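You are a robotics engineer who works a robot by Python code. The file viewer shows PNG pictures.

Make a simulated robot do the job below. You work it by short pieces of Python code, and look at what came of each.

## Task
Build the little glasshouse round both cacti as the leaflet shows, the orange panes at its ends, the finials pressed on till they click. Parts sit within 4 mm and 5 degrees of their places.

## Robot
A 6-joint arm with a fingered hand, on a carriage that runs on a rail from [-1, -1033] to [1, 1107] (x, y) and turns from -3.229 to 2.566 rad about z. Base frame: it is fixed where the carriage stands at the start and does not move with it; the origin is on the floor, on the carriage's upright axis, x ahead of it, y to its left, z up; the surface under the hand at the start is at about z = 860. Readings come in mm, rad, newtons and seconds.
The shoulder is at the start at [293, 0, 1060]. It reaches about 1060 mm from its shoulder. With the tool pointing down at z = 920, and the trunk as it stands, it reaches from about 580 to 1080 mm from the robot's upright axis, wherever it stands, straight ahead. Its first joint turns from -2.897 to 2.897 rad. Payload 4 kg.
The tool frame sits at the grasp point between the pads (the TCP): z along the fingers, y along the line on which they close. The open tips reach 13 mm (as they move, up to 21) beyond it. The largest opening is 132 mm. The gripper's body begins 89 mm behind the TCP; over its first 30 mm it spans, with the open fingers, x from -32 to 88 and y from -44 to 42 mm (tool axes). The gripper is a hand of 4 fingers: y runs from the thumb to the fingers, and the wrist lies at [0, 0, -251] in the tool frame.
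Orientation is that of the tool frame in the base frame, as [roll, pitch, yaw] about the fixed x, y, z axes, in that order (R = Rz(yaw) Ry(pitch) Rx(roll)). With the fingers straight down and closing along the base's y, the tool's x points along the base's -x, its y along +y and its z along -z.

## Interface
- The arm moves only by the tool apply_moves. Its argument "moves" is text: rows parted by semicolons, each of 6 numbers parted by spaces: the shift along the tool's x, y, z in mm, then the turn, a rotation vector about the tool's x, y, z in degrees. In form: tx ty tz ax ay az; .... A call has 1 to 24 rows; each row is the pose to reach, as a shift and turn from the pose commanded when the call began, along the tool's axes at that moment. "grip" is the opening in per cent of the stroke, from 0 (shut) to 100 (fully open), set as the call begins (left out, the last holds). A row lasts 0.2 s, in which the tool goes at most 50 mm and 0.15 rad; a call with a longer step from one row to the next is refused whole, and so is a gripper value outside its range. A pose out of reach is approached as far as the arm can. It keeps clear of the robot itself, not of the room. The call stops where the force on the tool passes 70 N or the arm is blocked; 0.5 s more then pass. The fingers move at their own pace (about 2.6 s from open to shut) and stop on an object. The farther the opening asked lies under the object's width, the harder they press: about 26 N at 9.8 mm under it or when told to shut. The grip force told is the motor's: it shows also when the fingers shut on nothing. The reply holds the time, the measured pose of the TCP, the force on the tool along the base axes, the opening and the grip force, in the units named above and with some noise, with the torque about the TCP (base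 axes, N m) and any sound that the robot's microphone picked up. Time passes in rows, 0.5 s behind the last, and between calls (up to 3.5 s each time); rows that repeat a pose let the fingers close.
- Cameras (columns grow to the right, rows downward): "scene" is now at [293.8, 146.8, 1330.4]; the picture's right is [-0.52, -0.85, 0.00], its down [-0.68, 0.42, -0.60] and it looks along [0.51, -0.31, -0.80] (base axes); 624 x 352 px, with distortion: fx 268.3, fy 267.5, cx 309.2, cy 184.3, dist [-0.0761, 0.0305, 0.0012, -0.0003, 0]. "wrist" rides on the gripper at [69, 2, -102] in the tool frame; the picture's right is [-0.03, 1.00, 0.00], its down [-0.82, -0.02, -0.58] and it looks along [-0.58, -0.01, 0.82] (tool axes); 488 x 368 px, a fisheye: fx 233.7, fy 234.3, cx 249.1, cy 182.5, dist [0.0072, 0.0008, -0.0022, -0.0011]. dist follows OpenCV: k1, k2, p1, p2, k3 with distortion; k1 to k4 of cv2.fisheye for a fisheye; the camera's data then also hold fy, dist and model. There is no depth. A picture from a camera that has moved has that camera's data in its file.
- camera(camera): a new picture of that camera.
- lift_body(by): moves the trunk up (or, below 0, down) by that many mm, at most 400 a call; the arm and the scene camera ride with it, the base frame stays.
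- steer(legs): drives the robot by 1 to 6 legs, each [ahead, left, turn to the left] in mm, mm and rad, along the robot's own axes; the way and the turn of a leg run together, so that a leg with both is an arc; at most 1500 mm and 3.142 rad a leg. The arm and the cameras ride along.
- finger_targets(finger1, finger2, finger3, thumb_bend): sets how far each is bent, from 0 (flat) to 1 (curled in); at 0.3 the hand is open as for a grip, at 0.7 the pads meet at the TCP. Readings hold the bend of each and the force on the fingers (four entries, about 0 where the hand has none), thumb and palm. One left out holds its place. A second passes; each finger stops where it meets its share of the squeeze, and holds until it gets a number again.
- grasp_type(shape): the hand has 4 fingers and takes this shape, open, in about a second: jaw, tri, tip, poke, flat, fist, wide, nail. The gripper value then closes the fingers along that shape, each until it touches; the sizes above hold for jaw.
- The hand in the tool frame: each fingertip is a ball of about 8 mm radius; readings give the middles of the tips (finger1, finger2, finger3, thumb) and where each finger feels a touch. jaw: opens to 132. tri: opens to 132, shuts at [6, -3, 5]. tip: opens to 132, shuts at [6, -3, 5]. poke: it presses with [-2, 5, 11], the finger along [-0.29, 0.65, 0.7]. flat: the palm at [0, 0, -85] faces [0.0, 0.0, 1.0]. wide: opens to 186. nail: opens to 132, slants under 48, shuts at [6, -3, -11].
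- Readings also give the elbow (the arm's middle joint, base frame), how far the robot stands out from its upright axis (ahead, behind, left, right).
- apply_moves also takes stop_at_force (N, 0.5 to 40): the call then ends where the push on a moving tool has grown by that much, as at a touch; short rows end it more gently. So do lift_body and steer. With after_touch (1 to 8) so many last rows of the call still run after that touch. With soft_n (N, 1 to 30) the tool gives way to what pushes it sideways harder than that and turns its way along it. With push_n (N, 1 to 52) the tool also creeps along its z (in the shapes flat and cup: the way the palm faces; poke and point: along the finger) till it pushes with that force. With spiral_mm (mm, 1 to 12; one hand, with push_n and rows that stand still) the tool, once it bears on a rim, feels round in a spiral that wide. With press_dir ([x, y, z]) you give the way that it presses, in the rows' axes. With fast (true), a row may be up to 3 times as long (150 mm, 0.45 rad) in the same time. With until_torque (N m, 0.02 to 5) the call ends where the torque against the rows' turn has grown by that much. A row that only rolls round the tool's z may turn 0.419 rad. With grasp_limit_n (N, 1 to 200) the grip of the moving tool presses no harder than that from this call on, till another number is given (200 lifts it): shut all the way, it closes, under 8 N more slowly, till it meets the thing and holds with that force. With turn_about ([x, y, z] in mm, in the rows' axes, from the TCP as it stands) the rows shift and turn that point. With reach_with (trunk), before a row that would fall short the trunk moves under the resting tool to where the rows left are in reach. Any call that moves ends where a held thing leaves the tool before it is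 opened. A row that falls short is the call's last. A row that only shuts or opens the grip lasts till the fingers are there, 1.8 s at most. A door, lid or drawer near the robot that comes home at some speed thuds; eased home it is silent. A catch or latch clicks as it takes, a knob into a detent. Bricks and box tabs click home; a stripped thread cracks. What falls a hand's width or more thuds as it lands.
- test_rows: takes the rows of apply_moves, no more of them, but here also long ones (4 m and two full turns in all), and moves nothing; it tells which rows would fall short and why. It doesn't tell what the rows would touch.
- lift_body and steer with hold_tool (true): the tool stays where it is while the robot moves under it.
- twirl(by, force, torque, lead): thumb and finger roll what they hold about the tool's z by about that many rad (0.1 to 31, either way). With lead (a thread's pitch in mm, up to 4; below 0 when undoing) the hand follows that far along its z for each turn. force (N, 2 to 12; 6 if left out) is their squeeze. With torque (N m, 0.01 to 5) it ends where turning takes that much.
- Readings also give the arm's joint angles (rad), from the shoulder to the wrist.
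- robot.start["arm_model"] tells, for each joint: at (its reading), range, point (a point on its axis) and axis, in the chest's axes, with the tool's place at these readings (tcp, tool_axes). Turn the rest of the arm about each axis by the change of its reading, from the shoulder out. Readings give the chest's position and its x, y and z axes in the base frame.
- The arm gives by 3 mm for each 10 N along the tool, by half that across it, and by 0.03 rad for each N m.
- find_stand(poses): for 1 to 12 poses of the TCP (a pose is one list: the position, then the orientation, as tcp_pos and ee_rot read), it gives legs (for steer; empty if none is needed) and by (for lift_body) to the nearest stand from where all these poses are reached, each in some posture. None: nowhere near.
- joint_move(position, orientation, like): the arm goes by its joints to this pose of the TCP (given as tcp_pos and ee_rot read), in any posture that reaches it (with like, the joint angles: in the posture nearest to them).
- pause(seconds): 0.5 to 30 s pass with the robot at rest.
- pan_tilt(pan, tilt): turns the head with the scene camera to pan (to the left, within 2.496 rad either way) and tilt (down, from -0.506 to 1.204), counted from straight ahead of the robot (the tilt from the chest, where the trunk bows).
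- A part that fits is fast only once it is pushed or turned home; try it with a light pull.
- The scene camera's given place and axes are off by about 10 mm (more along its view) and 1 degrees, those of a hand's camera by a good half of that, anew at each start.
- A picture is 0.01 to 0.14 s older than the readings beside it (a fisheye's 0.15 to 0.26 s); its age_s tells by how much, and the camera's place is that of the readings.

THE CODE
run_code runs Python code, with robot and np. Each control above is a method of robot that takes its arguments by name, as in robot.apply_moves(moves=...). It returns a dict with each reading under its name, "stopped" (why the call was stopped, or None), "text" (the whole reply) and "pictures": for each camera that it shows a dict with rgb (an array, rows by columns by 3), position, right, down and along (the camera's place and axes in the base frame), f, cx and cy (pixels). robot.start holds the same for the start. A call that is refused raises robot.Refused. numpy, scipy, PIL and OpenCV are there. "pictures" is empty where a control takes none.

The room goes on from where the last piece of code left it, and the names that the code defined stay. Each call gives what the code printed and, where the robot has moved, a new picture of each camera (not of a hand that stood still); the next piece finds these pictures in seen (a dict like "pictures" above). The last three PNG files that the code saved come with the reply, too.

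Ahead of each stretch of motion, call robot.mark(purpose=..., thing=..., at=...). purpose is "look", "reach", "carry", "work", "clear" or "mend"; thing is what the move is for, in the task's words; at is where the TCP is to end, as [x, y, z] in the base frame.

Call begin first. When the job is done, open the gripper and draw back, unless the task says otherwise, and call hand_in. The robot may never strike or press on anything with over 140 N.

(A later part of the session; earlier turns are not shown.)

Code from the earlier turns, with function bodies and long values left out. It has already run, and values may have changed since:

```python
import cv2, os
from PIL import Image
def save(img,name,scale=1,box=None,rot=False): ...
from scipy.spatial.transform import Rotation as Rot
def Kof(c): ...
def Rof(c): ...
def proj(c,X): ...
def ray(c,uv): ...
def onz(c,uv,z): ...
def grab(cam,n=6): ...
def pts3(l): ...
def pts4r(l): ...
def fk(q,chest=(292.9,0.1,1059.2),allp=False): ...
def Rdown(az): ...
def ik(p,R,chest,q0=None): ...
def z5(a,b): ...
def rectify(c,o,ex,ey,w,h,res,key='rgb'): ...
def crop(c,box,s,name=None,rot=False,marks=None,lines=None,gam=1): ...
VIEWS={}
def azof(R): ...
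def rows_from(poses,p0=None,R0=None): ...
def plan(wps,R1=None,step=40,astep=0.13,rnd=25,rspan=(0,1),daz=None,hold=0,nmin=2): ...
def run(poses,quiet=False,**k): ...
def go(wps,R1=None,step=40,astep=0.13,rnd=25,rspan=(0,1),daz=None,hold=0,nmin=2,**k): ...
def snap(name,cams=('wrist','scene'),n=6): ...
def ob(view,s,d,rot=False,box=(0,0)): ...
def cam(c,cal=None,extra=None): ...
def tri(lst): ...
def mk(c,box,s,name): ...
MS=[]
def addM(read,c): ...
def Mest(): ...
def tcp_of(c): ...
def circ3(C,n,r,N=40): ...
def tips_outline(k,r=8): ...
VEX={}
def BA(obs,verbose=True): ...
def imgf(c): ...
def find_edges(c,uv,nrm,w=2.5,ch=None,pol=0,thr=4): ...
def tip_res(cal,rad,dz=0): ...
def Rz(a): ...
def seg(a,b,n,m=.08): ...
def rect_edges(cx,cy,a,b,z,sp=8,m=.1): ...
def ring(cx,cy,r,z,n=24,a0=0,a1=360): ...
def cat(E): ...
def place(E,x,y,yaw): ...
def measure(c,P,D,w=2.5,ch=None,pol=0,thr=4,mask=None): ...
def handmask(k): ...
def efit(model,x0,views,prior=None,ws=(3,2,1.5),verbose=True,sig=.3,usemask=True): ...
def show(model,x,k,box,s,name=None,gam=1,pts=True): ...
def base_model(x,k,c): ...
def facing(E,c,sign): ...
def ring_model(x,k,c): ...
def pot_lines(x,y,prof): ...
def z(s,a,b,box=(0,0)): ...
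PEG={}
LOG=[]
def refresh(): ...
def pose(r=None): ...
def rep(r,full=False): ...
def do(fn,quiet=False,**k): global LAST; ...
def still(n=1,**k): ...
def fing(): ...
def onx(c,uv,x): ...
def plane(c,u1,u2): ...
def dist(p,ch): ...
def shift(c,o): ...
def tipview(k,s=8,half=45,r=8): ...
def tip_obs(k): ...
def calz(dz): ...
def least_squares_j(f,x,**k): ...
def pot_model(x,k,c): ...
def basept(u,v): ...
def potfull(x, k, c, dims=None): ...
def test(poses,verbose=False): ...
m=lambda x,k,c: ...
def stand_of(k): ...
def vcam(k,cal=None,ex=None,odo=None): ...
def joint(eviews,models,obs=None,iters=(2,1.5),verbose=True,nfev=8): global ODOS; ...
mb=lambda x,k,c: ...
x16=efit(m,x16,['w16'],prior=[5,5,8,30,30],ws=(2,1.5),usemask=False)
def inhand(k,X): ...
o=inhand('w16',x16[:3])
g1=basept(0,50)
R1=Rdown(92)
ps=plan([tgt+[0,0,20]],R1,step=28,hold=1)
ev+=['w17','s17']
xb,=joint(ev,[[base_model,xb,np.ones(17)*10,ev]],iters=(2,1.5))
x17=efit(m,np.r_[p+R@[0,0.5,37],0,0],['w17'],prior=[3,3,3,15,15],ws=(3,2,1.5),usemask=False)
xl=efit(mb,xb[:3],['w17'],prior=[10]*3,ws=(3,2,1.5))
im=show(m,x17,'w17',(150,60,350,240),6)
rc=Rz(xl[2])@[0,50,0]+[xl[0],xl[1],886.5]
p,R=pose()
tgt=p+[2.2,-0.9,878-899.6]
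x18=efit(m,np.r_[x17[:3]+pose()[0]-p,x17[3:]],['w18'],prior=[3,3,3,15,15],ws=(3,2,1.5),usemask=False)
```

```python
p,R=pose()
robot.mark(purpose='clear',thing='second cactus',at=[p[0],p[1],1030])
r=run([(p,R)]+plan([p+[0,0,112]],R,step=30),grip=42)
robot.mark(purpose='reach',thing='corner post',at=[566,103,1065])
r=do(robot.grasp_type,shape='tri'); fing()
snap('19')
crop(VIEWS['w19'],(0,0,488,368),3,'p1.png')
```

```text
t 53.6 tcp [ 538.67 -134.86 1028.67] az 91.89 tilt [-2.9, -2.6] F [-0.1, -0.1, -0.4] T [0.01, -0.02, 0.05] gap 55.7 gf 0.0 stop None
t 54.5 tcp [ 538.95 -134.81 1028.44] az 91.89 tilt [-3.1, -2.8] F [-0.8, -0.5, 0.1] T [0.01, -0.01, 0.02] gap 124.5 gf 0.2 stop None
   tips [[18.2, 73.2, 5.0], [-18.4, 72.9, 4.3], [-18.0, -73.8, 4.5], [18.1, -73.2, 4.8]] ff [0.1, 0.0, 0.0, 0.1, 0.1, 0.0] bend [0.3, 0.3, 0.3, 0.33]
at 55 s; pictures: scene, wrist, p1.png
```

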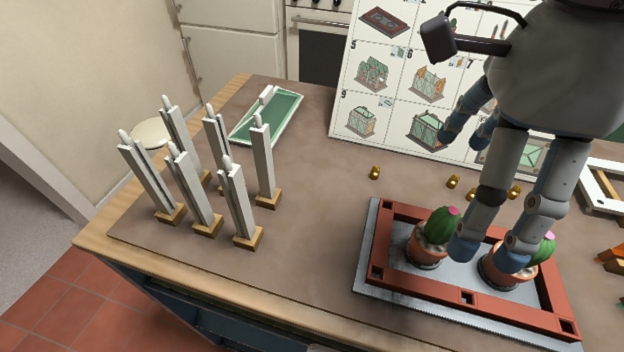

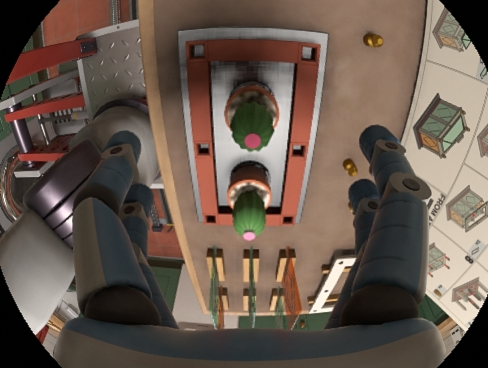

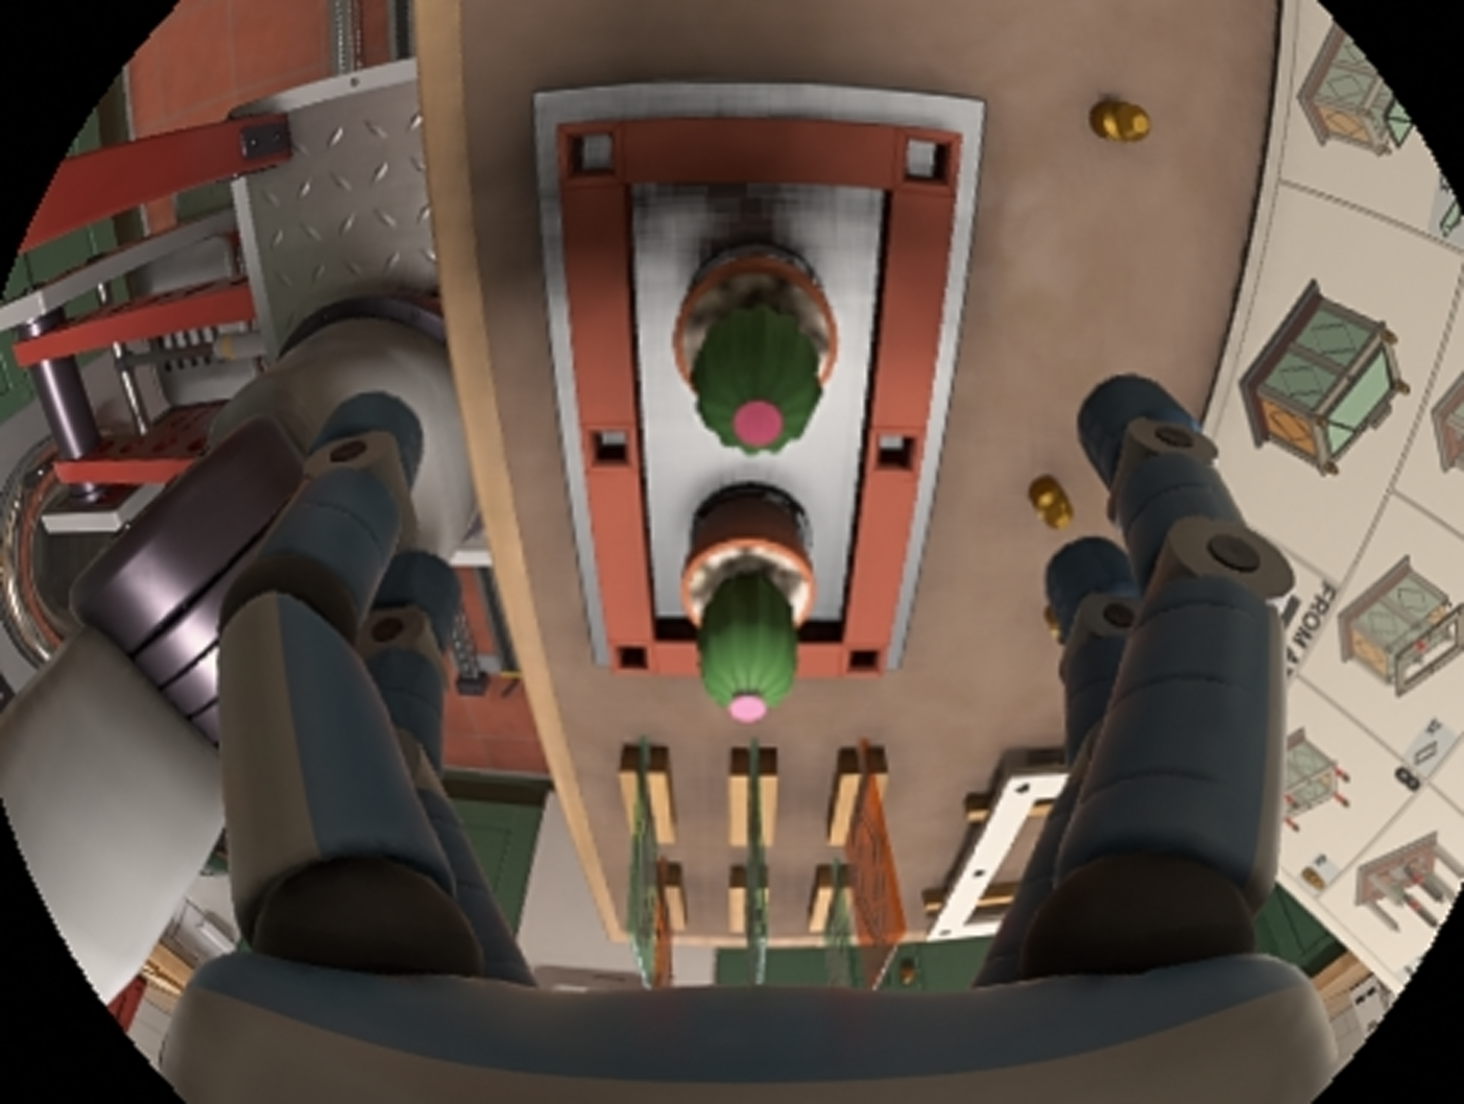

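```python
def vis_boxes(c,P,boxes,eps=.8):
    ok=np.ones(len(P),bool); o=c['position']
    for (ctr,R,h) in boxes:
        a=R.T@(o-ctr); b=(P-ctr)@R; d=b-a; d=np.where(np.abs(d)<1e-9,1e-9,d)
        t1=(-h-a)/d; t2=(h-a)/d; tn=np.minimum(t1,t2).max(1); tf=np.maximum(t1,t2).min(1)
        ok&=~((tn<tf)&(tn<1)&(tf>0))
    return ok
NAMES=['N1','N2','N3','F1','F2','F3']
POST={n:np.array([PEG[n][0],PEG[n][1],0.]) for n in NAMES}
PDIM=np.array([11.,1012.,17.,880.,867.])   # half width, top z, stand half width, stand top, mat
def post_edges(hw,z0,z1,ccam,R,o,nv=14):
    """edges of a square post in its own frame; ccam = camera position; returns world points"""
    a=R.T@(ccam-o); E=[]; vis=[a[0]>hw,a[1]>hw,a[0]<-hw,a[1]<-hw]; C=[(hw,hw),(-hw,hw),(-hw,-hw),(hw,-hw)]
    for i in range(4):
        if vis[i] or vis[(i+1)%4]: E.append(seg(C[i]+(z0,),C[i]+(z1,),nv,.04))
    for i in range(4):
        p,q=np.array(C[i-1]+(z1,)),np.array(C[i]+(z1,))
        if vis[i] or not any(vis):
            E.append(seg(p,p+(q-p)*.28,2,.3)); E.append(seg(q-(q-p)*.28,q,2,.3))
    P,D=cat(E); return P@R.T+o,D@R.T
def posts_model(x,k,c,names=None):
    names=names or PM_N; dims=x[3*len(names):] if len(x)>3*len(names) else PDIM
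    key=(k,tuple(names),PM_T); out=[]
    for i,n in enumerate(names):
        px,py,yaw=x[3*i:3*i+3]; o0=np.r_[POST[n][:2],0]; R=Rz(yaw); o=np.array([px,py,0])
        cc=c['position']-o0+o
        cc=R@(Rz(POST[n][2]).T@(c['position']-o0))+o
        P,D=post_edges(dims[0],dims[3]+6,dims[1],cc,R,o)
        S=place(cat(rect_edges(0,0,dims[2],dims[2],dims[3],4,.15)),px,py,yaw)
        P=np.vstack([P,S[0]]); D=np.vstack([D,S[1]])
        if (key,n) not in VC:
            bx=[(np.r_[POST[q][:2],955],Rz(POST[q][2]),np.array([12.5,12.5,80])) for q in PM_ALL(k) if q!=n]+[(np.r_[POST[n][:2],945],Rz(POST[n][2]),np.array([10,10,64]))]
            VC[key,n]=vis_boxes(c,P,bx)
        v=VC[key,n]; out.append((P[v],D[v],dict(thr=3)))
    return out
VC={}; PM_T=0; PM_N=NAMES; PM_ALL=lambda k:NAMES
pv=['s3','s12','s16','s11','w11','w6','w13','w3']
x0=np.r_[np.concatenate([POST[n] for n in NAMES]),PDIM]
xpst=efit(posts_model,x0,pv,prior=[4,4,3]*6+[1,5,2,5,1],ws=(2.5,2,1.5,1.2))
print(xpst[:18].reshape(6,3))
a=show(posts_model,xpst,'s16',(100,80,300,260),7,'p1.png'); b=show(posts_model,xpst,'w11',(115,25,335,195),7,'p2.png')
```

```text
Traceback (most recent call last):
  File "code46", line 40, in <module>
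    xpst=efit(posts_model,x0,pv,prior=[4,4,3]*6+[1,5,2,5,1],ws=(2.5,2,1.5,1.2))
  File "code12", line 51, in efit
    s=least_squares(f,x,loss='cauchy',diff_step=None,x_scale=1.); x=s.x
  File "code12", line 45, in f
    mm=model(x,k,cs[k])
  File "code46", line 35, in posts_model
    v=VC[key,n]; out.append((P[v],D[v],dict(thr=3)))
                             ~^^^
IndexError: boolean index did not match indexed array along axis 0; size of axis is 66 but size of corresponding boolean axis is 48
at 55 s; pictures: none, as the robot has not moved
```

```python
cmd=None
for k,r,(p,R) in LOG:
    if cmd is None or 'moves' not in k or r['stopped'] or 'out of reach' in r['text']:
        cmd=(p.copy(),R.copy()); print('reset',p,list(k.keys())); continue
    row=np.array(k['moves'].split(';')[-1].split(),float)
    cmd=(cmd[0]+cmd[1]@row[:3],cmd[1]@Rot.from_rotvec(np.radians(row[3:])).as_matrix())
    print(p,'err',p-cmd[0],'rot',Rot.from_matrix(R@cmd[1].T).as_rotvec()*1000,'q',r['joint angles'])
print(len(MS),Mest()[0],np.std([m_[0] for m_ in MS],0))
```

```text
reset [546.39  18.92 898.49] ['moves', 'grip']
reset [545.39  17.06 926.78] ['by']
[ 472.76   45.74 1060.23] err [-0.24  0.75  0.23] rot [ 0.42 -8.    1.34] q [-0.284, -0.632, 0.0, 2.297, 0.0, 1.47, -2.51]
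reset [ 470.85   50.29 1058.84] ['legs', 'hold_tool']
reset [ 470.88   50.22 1058.99] ['pan', 'tilt']
[471.49  48.1  904.87] err [ 1.2  -0.3  -1.13] rot [ 0.59 -4.81  4.75] q [-1.171, 0.082, 0.0, 2.159, -0.007, 0.897, -1.618]
[471.63  48.24 905.07] err [ 1.34 -0.15 -0.93] rot [ 1.22 -4.95  4.66] q [-1.171, 0.08, 0.0, 2.161, -0.005, 0.897, -1.618]
[ 539.06 -235.48  934.81] err [ 1.19  0.54 -0.13] rot [-3.4  -3.35  0.04] q [-0.339, -0.337, 0.0, 2.473, -0.003, 1.009, -2.443]
reset [ 541.17 -235.54  910.51] ['moves', 'stop_at_force']
[ 540.03 -233.86 1014.26] err [-1.14  1.69 -1.25] rot [-1.65 -2.14  0.42] q [-0.344, -0.408, 0.0, 2.297, 0.003, 1.255, -2.705]
reset [ 539.82  183.84 1081.56] ['moves', 'grip']
reset [ 541.32  395.09 1081.48] ['legs']
[ 536.61  335.81 1000.23] err [-0.69  0.81  0.23] rot [-1.08  0.54  0.57] q [-1.107, 0.202, 0.0, 1.731, 0.0, 1.208, 0.672]
[539.08 336.18 903.37] err [-1.67 -0.41  1.6 ] rot [-0.53  0.65  4.1 ] q [-1.103, 0.293, 0.0, 1.881, 0.0, 0.965, 0.667]
[539.88 335.99 900.38] err [-1.79  0.88  1.48] rot [ 0.    1.49 -2.37] q [-1.1, 0.297, 0.0, 1.887, 0.0, 0.958, 0.672]
[539.88 336.15 899.91] err [-1.79  1.04  1.01] rot [-0.02  1.54 -2.35] q [-1.1, 0.297, 0.0, 1.887, 0.0, 0.958, 0.672]
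[ 542.06   -5.47 1040.62] err [-1.31  0.57  1.63] rot [-2.34  1.63  5.  ] q [-0.415, -0.401, 0.0, 2.224, -0.002, 1.319, 0.377]
reset [ 542.57 -133.13 1040.8 ] ['legs']
[ 539.18 -133.48  937.27] err [-0.57  0.6  -1.32] rot [-3.15  3.13 -1.01] q [-0.422, -0.319, 0.0, 2.454, -0.003, 1.011, 0.393]
reset [ 542.05 -135.48  917.75] ['moves', 'stop_at_force']
[ 538.67 -134.86 1028.67] err [-3.38  0.62 -1.08] rot [ 0.47  1.21 -0.79] q [-0.421, -0.4, 0.0, 2.253, -0.003, 1.292, 0.389]
reset [ 538.95 -134.81 1028.44] ['shape']
26 [  69.61    1.63 -100.96] [1.08 1.11 1.1 ]
at 55 s; pictures: none, as the robot has not moved
```

```python
def post_edges(hw,z0,z1,ccam,R,o,nv=14):
    a=R.T@(ccam-o); E=[]; vis=[a[0]>11,a[1]>11,a[0]<-11,a[1]<-11]; C=[(hw,hw),(-hw,hw),(-hw,-hw),(hw,-hw)]
    for i in range(4):
        if vis[i] or vis[(i+1)%4]: E.append(seg(C[i]+(z0,),C[i]+(z1,),nv,.04))
    for i in range(4):
        p,q=np.array(C[i-1]+(z1,)),np.array(C[i]+(z1,))
        if vis[i] or not any(vis):
            E.append(seg(p,p+(q-p)*.28,2,.3)); E.append(seg(q-(q-p)*.28,q,2,.3))
    P,D=cat(E); return P@R.T+o,D@R.T
VC={}
xpst=efit(posts_model,x0,pv,prior=[4,4,3]*6+[1,5,2,5,1],ws=(2.5,2,1.5,1.2))
print(xpst[:18].reshape(6,3))
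a=show(posts_model,xpst,'s16',(100,80,300,260),7,'p1.png'); b=show(posts_model,xpst,'w11',(115,25,335,195),7,'p2.png')
```

```text
fit [ 494.01  104.98   -0.78  494.71  170.05   -1.69  495.31  235.27   -0.9   569.21  104.49   -1.6   569.61  169.73   -2.8   570.03  234.78   -2.71    8.96
 1006.63   16.29  869.1   867.  ] 
 sd [0.05 0.06 0.29 0.05 0.04 0.24 0.07 0.06 0.23 0.07 0.05 0.3  0.07 0.06 0.32 0.07 0.05 0.26 0.01 0.21 0.07 0.17 1.  ] n 1615 med px 0.17
[[494.01 104.98  -0.78]
 [494.71 170.05  -1.69]
 [495.31 235.27  -0.9 ]
 [569.21 104.49  -1.6 ]
 [569.61 169.73  -2.8 ]
 [570.03 234.78  -2.71]]
at 55 s; pictures: p1.png, p2.png
```

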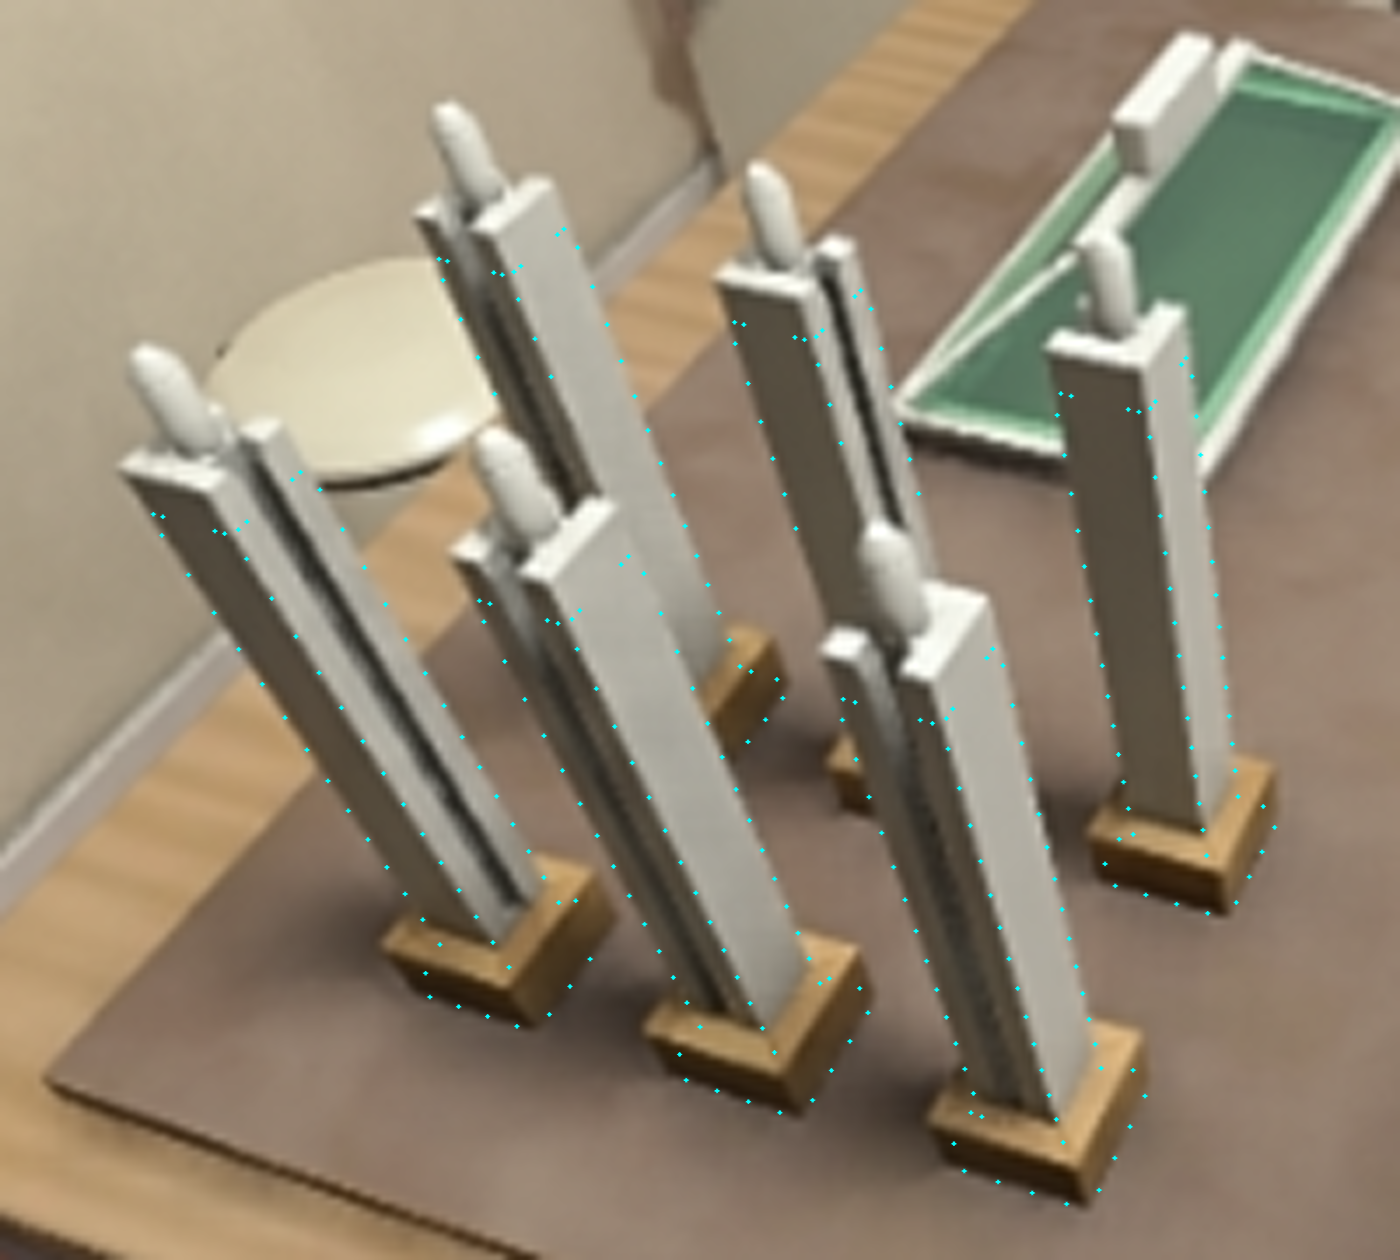

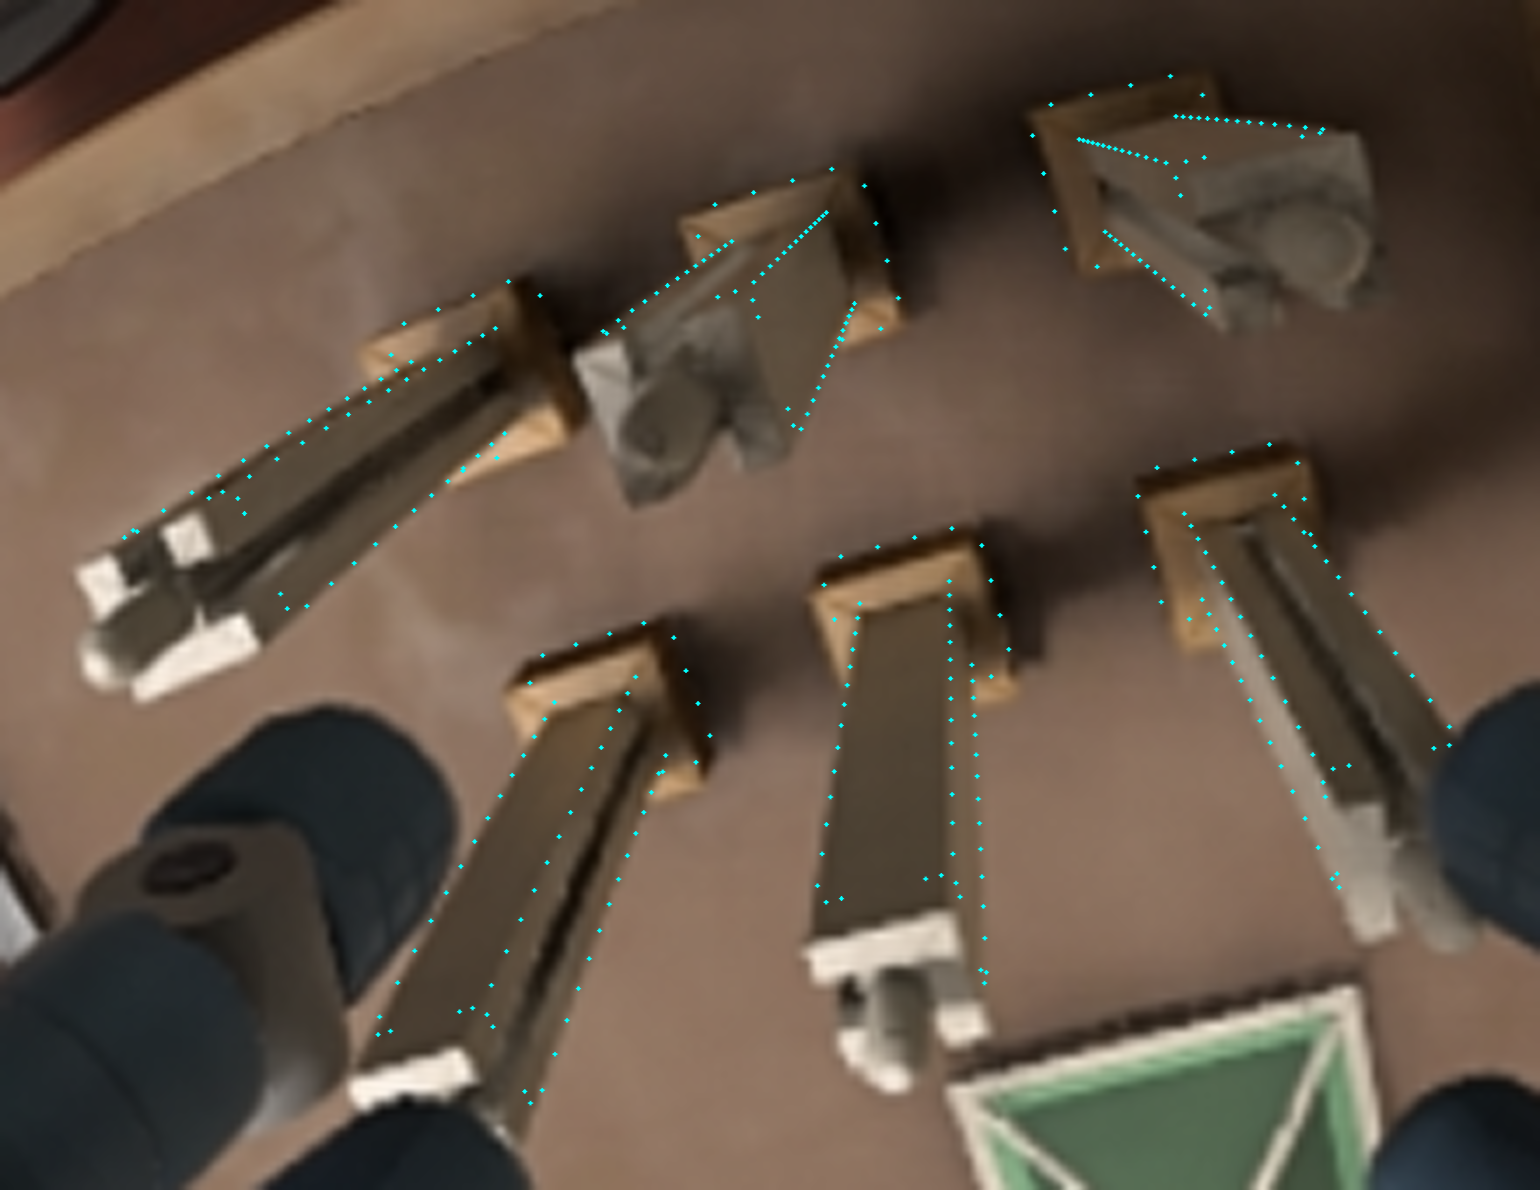

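```python
for i,n in enumerate(NAMES): POST[n]=xpst[3*i:3*i+3].copy()
VC={}
def vis_fix(): pass
x0=np.r_[xpst[:18],9,1017.5,16,882,867]
xpst=efit(posts_model,x0,pv,prior=[2,2,3]*6+[1,5,2,5,1],ws=(2,1.5,1.2))
for i,n in enumerate(NAMES): POST[n]=xpst[3*i:3*i+3].copy()
PDIM=xpst[18:].copy(); print(POST)
robot.mark(purpose='reach',thing='corner post F1',at=[569,104,1062])
ps=plan([(560,20,1066),(569.2,104.5,1062)],Rdown(89),step=36,rnd=40,hold=2); print(test(ps))
r=run(ps,grip=34); fing()
snap('20')
crop(VIEWS['w20'],(0,0,488,368),3,'p1.png'); crop(VIEWS['s20'],(160,0,380,220),6,'p2.png')
```

```text
fit [ 494.12  105.14   -0.65  494.68  170.04   -0.78  495.23  235.2    -0.86  569.17  104.49   -0.89  569.51  169.43   -2.01  570.02  234.73   -1.57    8.95
 1015.97   16.01  886.38  867.  ] 
 sd [0.07 0.08 0.35 0.08 0.09 0.43 0.08 0.07 0.37 0.11 0.08 0.48 0.11 0.08 0.47 0.09 0.09 0.47 0.03 0.07 0.04 0.11 1.  ] n 733 med px 0.20
{'N1': array([494.12, 105.14,  -0.65]), 'N2': array([494.68, 170.04,  -0.78]), 'N3': array([495.23, 235.2 ,  -0.86]), 'F1': array([569.17, 104.49,  -0.89]), 'F2': array([569.51, 169.43,  -2.01]), 'F3': array([570.02, 234.73,  -1.57])}
every row is in reach
t 57.1 tcp [ 570.39  103.67 1064.14] az 88.86 tilt [-1.0, 2.1] F [0.0, 0.3, 0.9] T [0.0, 0.0, 0.02] gap 44.1 gf 0.0 stop None
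    mean force: [0.22, 0.18, -0.22]
   tips [[18.4, 30.0, 4.6], [-17.6, 30.5, 5.8], [-17.9, -29.7, 5.0], [17.9, -29.8, 4.5]] ff [0.0, 0.0, 0.0, 0.0, 0.0, 0.0] bend [0.56, 0.57, 0.56, 0.56]
at 57 s; pictures: scene, wrist, p1.png, p2.png
```

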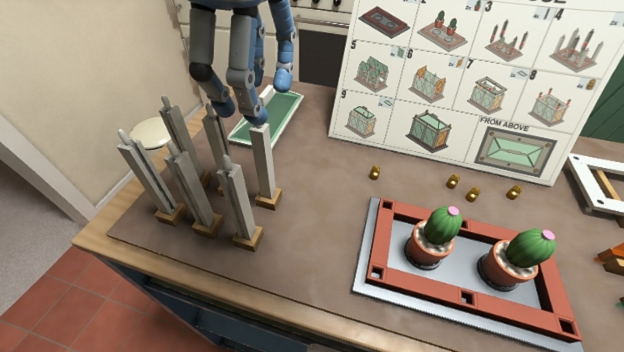

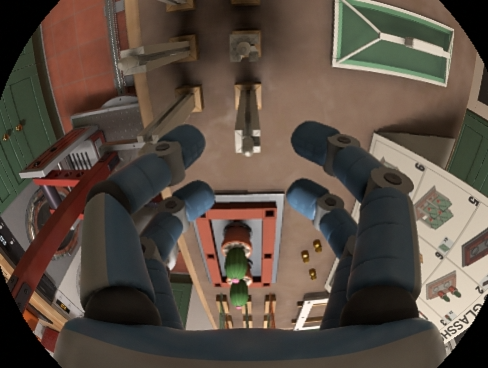

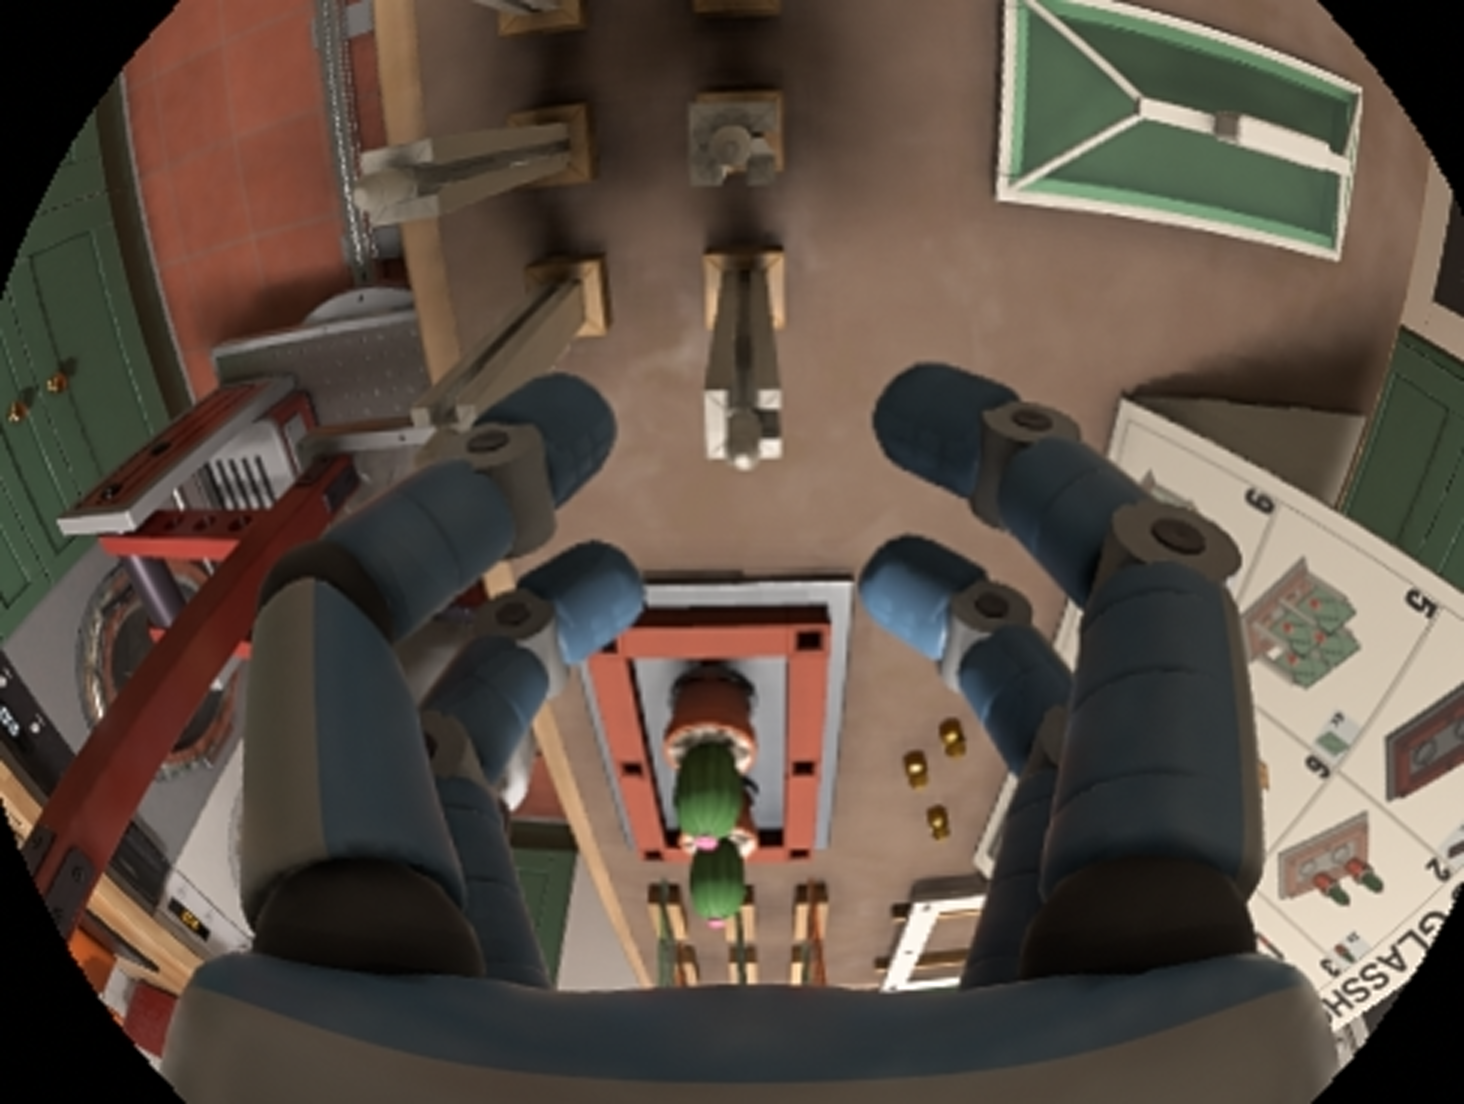

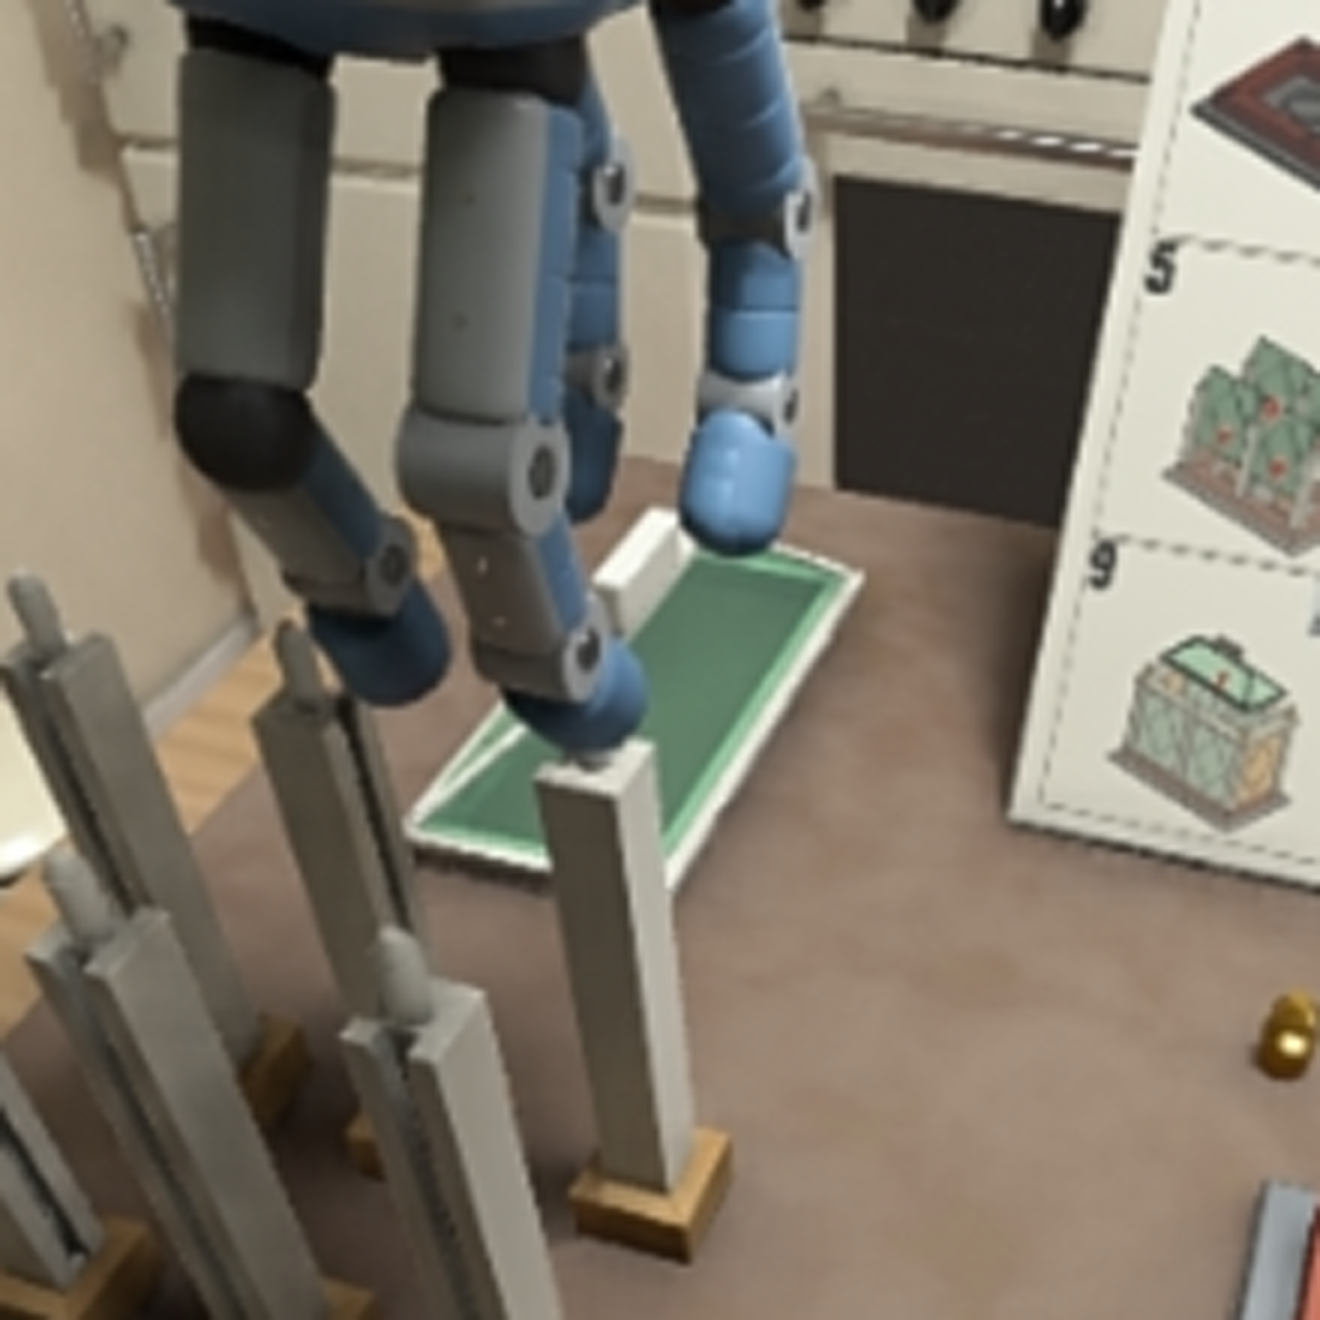

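```python
def ontool(k,uv,xt):
    c=vcam(k); p,R=tcp_of(VIEWS['w'+k[1:]]); v=R.T@ray(c,[uv])[0]; o=R.T@(c['position']-p); return o+v*(xt-o[0])/v[0]
for nm,uv,xt in [('f3 knuckle',(541,468),-28),('f3 distal',(588,655),-27),('th distal',(395,566),9),('f2 kn',(803,210),-28),('f2 d',(790,405),-27)]:
    print(nm,ontool('s20',z(6,*uv,(160,0)),xt))
for k,s,l in [('w20',3,[(1177,537),(1032,421),(488,441)]),('w0',4,[(1648,742),(1578,585)]),('w6',3,[(1228,552),(1102,428)])]:
    print(k,[ontool(k,z(s,*uv),28).round(1).tolist() for uv in l],VIEWS[k]['read']['fingertips'][0])
VC={}
ev+=['w19','s19','w20','s20']
pv=['s3','s12','s16','w11','w6','w13','w20','s20']
xb,xpst=joint(ev+[k for k in pv if k not in ev],[[base_model,xb,np.ones(17)*10,ev],[posts_model,xpst,np.array([2,2,3]*6+[1,5,2,5,1]),pv]],iters=(1.5,1.2))
for i,n in enumerate(NAMES): POST[n]=xpst[3*i:3*i+3].copy()
PDIM=xpst[18:].copy()
show(posts_model,xpst,'w20',(150,0,310,170),8,'p1.png',gam=.7)
c=vcam('s16'); im=rectify(c,(POST['N1'][0]-9,POST['N1'][1]+20,1045),(0,-1,0),(0,0,-1),40,190,.16); im2=rectify(vcam('s3'),(POST['N2'][0]-9,POST['N2'][1]+20,1045),(0,-1,0),(0,0,-1),40,190,.16)
im3=rectify(vcam('w20'),(POST['F1'][0]-20,POST['F1'][1]+9,1045),(1,0,0),(0,0,-1),40,190,.16); im4=rectify(vcam('w6'),(POST['F2'][0]-20,POST['F2'][1]-9,1045),(1,0,0),(0,0,-1),40,190,.16)
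im=np.hstack([im,im2,im3,im4]); im=(255*(im/255.)**.6).astype(np.uint8).copy()
for zz in range(860,1045,10): cv2.putText(im,str(zz),(0,int((1045-zz)/.16)+4),0,.4,(255,255,0),1)
Image.fromarray(im).save('p2.png')
```

```text
f3 knuckle [-28.   -53.69 -45.54]
f3 distal [-27.   -46.   -11.07]
th distal [  9.   -39.78 -15.91]
f2 kn [-28.    47.67 -45.26]
f2 d [-27.    41.78 -11.87]
w20 [[28.0, 50.9, -44.9], [28.0, 42.7, -14.0], [28.0, -37.1, -17.4]] [18.4, 30.0, 4.6]
w0 [[28.0, 60.1, -47.3], [28.0, 70.9, -15.4]] [17.7, 74.1, 5.4]
w6 [[28.0, 56.1, -49.1], [28.0, 53.3, -17.0]] [17.6, 45.3, 5.5]
w [-0.67  2.21 -3.16  6.21  5.65 -2.72] [0.15 0.21 0.26 0.5  0.59 0.54] tool [  69.62    0.95 -104.87]
s [ 9.7   2.98  1.22 -8.58 22.55 -9.87] [0.21 0.31 0.29 0.55 0.52 0.48]
odo [-1.33  0.99 -1.47  0.07  0.97 -1.63 -1.13  0.12 -0.15]
{'s1': [-0.0, -0.3, 0.1, 0.9, -0.2, -0.2], 's3': [-0.4, -0.8, 0.6, 0.3, 0.2, -0.7], 'w1': [-0.3, 7.3, 3.2, -2.0, 0.3, -0.4], 'w10': [0.3, 0.7, 0.8, -0.7, 0.3, 0.0], 'w11': [-0.1, -0.1, -1.2, -4.6, -5.2, -3.7], 'w12': [0.9, -0.1, -0.1, -0.0, 0.2, 0.2], 'w16': [-1.4, 1.8, 1.2, -0.5, -0.5, -0.0], 'w17': [-0.2, 0.3, 0.2, -0.5, -0.4, 0.2], 'w2': [-0.4, 1.1, -1.4, 0.7, -3.7, -4.7], 'w20': [0.3, -0.2, 0.0, 0.5, 1.4, -0.8], 'w3': [0.1, 0.3, -0.2, -0.2, -0.4, 0.6], 'w6': [-0.2, 0.1, -0.1, -0.2, -0.5, -0.1]}
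[ 541.18 -185.14   -0.27   78.58  133.32  877.56   66.09  120.98  896.12   43.73   98.67   54.69  109.54    6.71   50.     24.    876.  ] sd [0.14 0.14 0.04]
[ 494.32  104.65   -0.56  494.9   169.71   -0.87  495.37  234.94   -0.7   569.49  104.07   -1.08  569.89  169.13   -1.99  570.18  234.43   -1.51    8.97
 1015.24   16.02  885.38  867.  ] sd [0.16 0.16 0.43]
at 57 s; pictures: p1.png, p2.png
```

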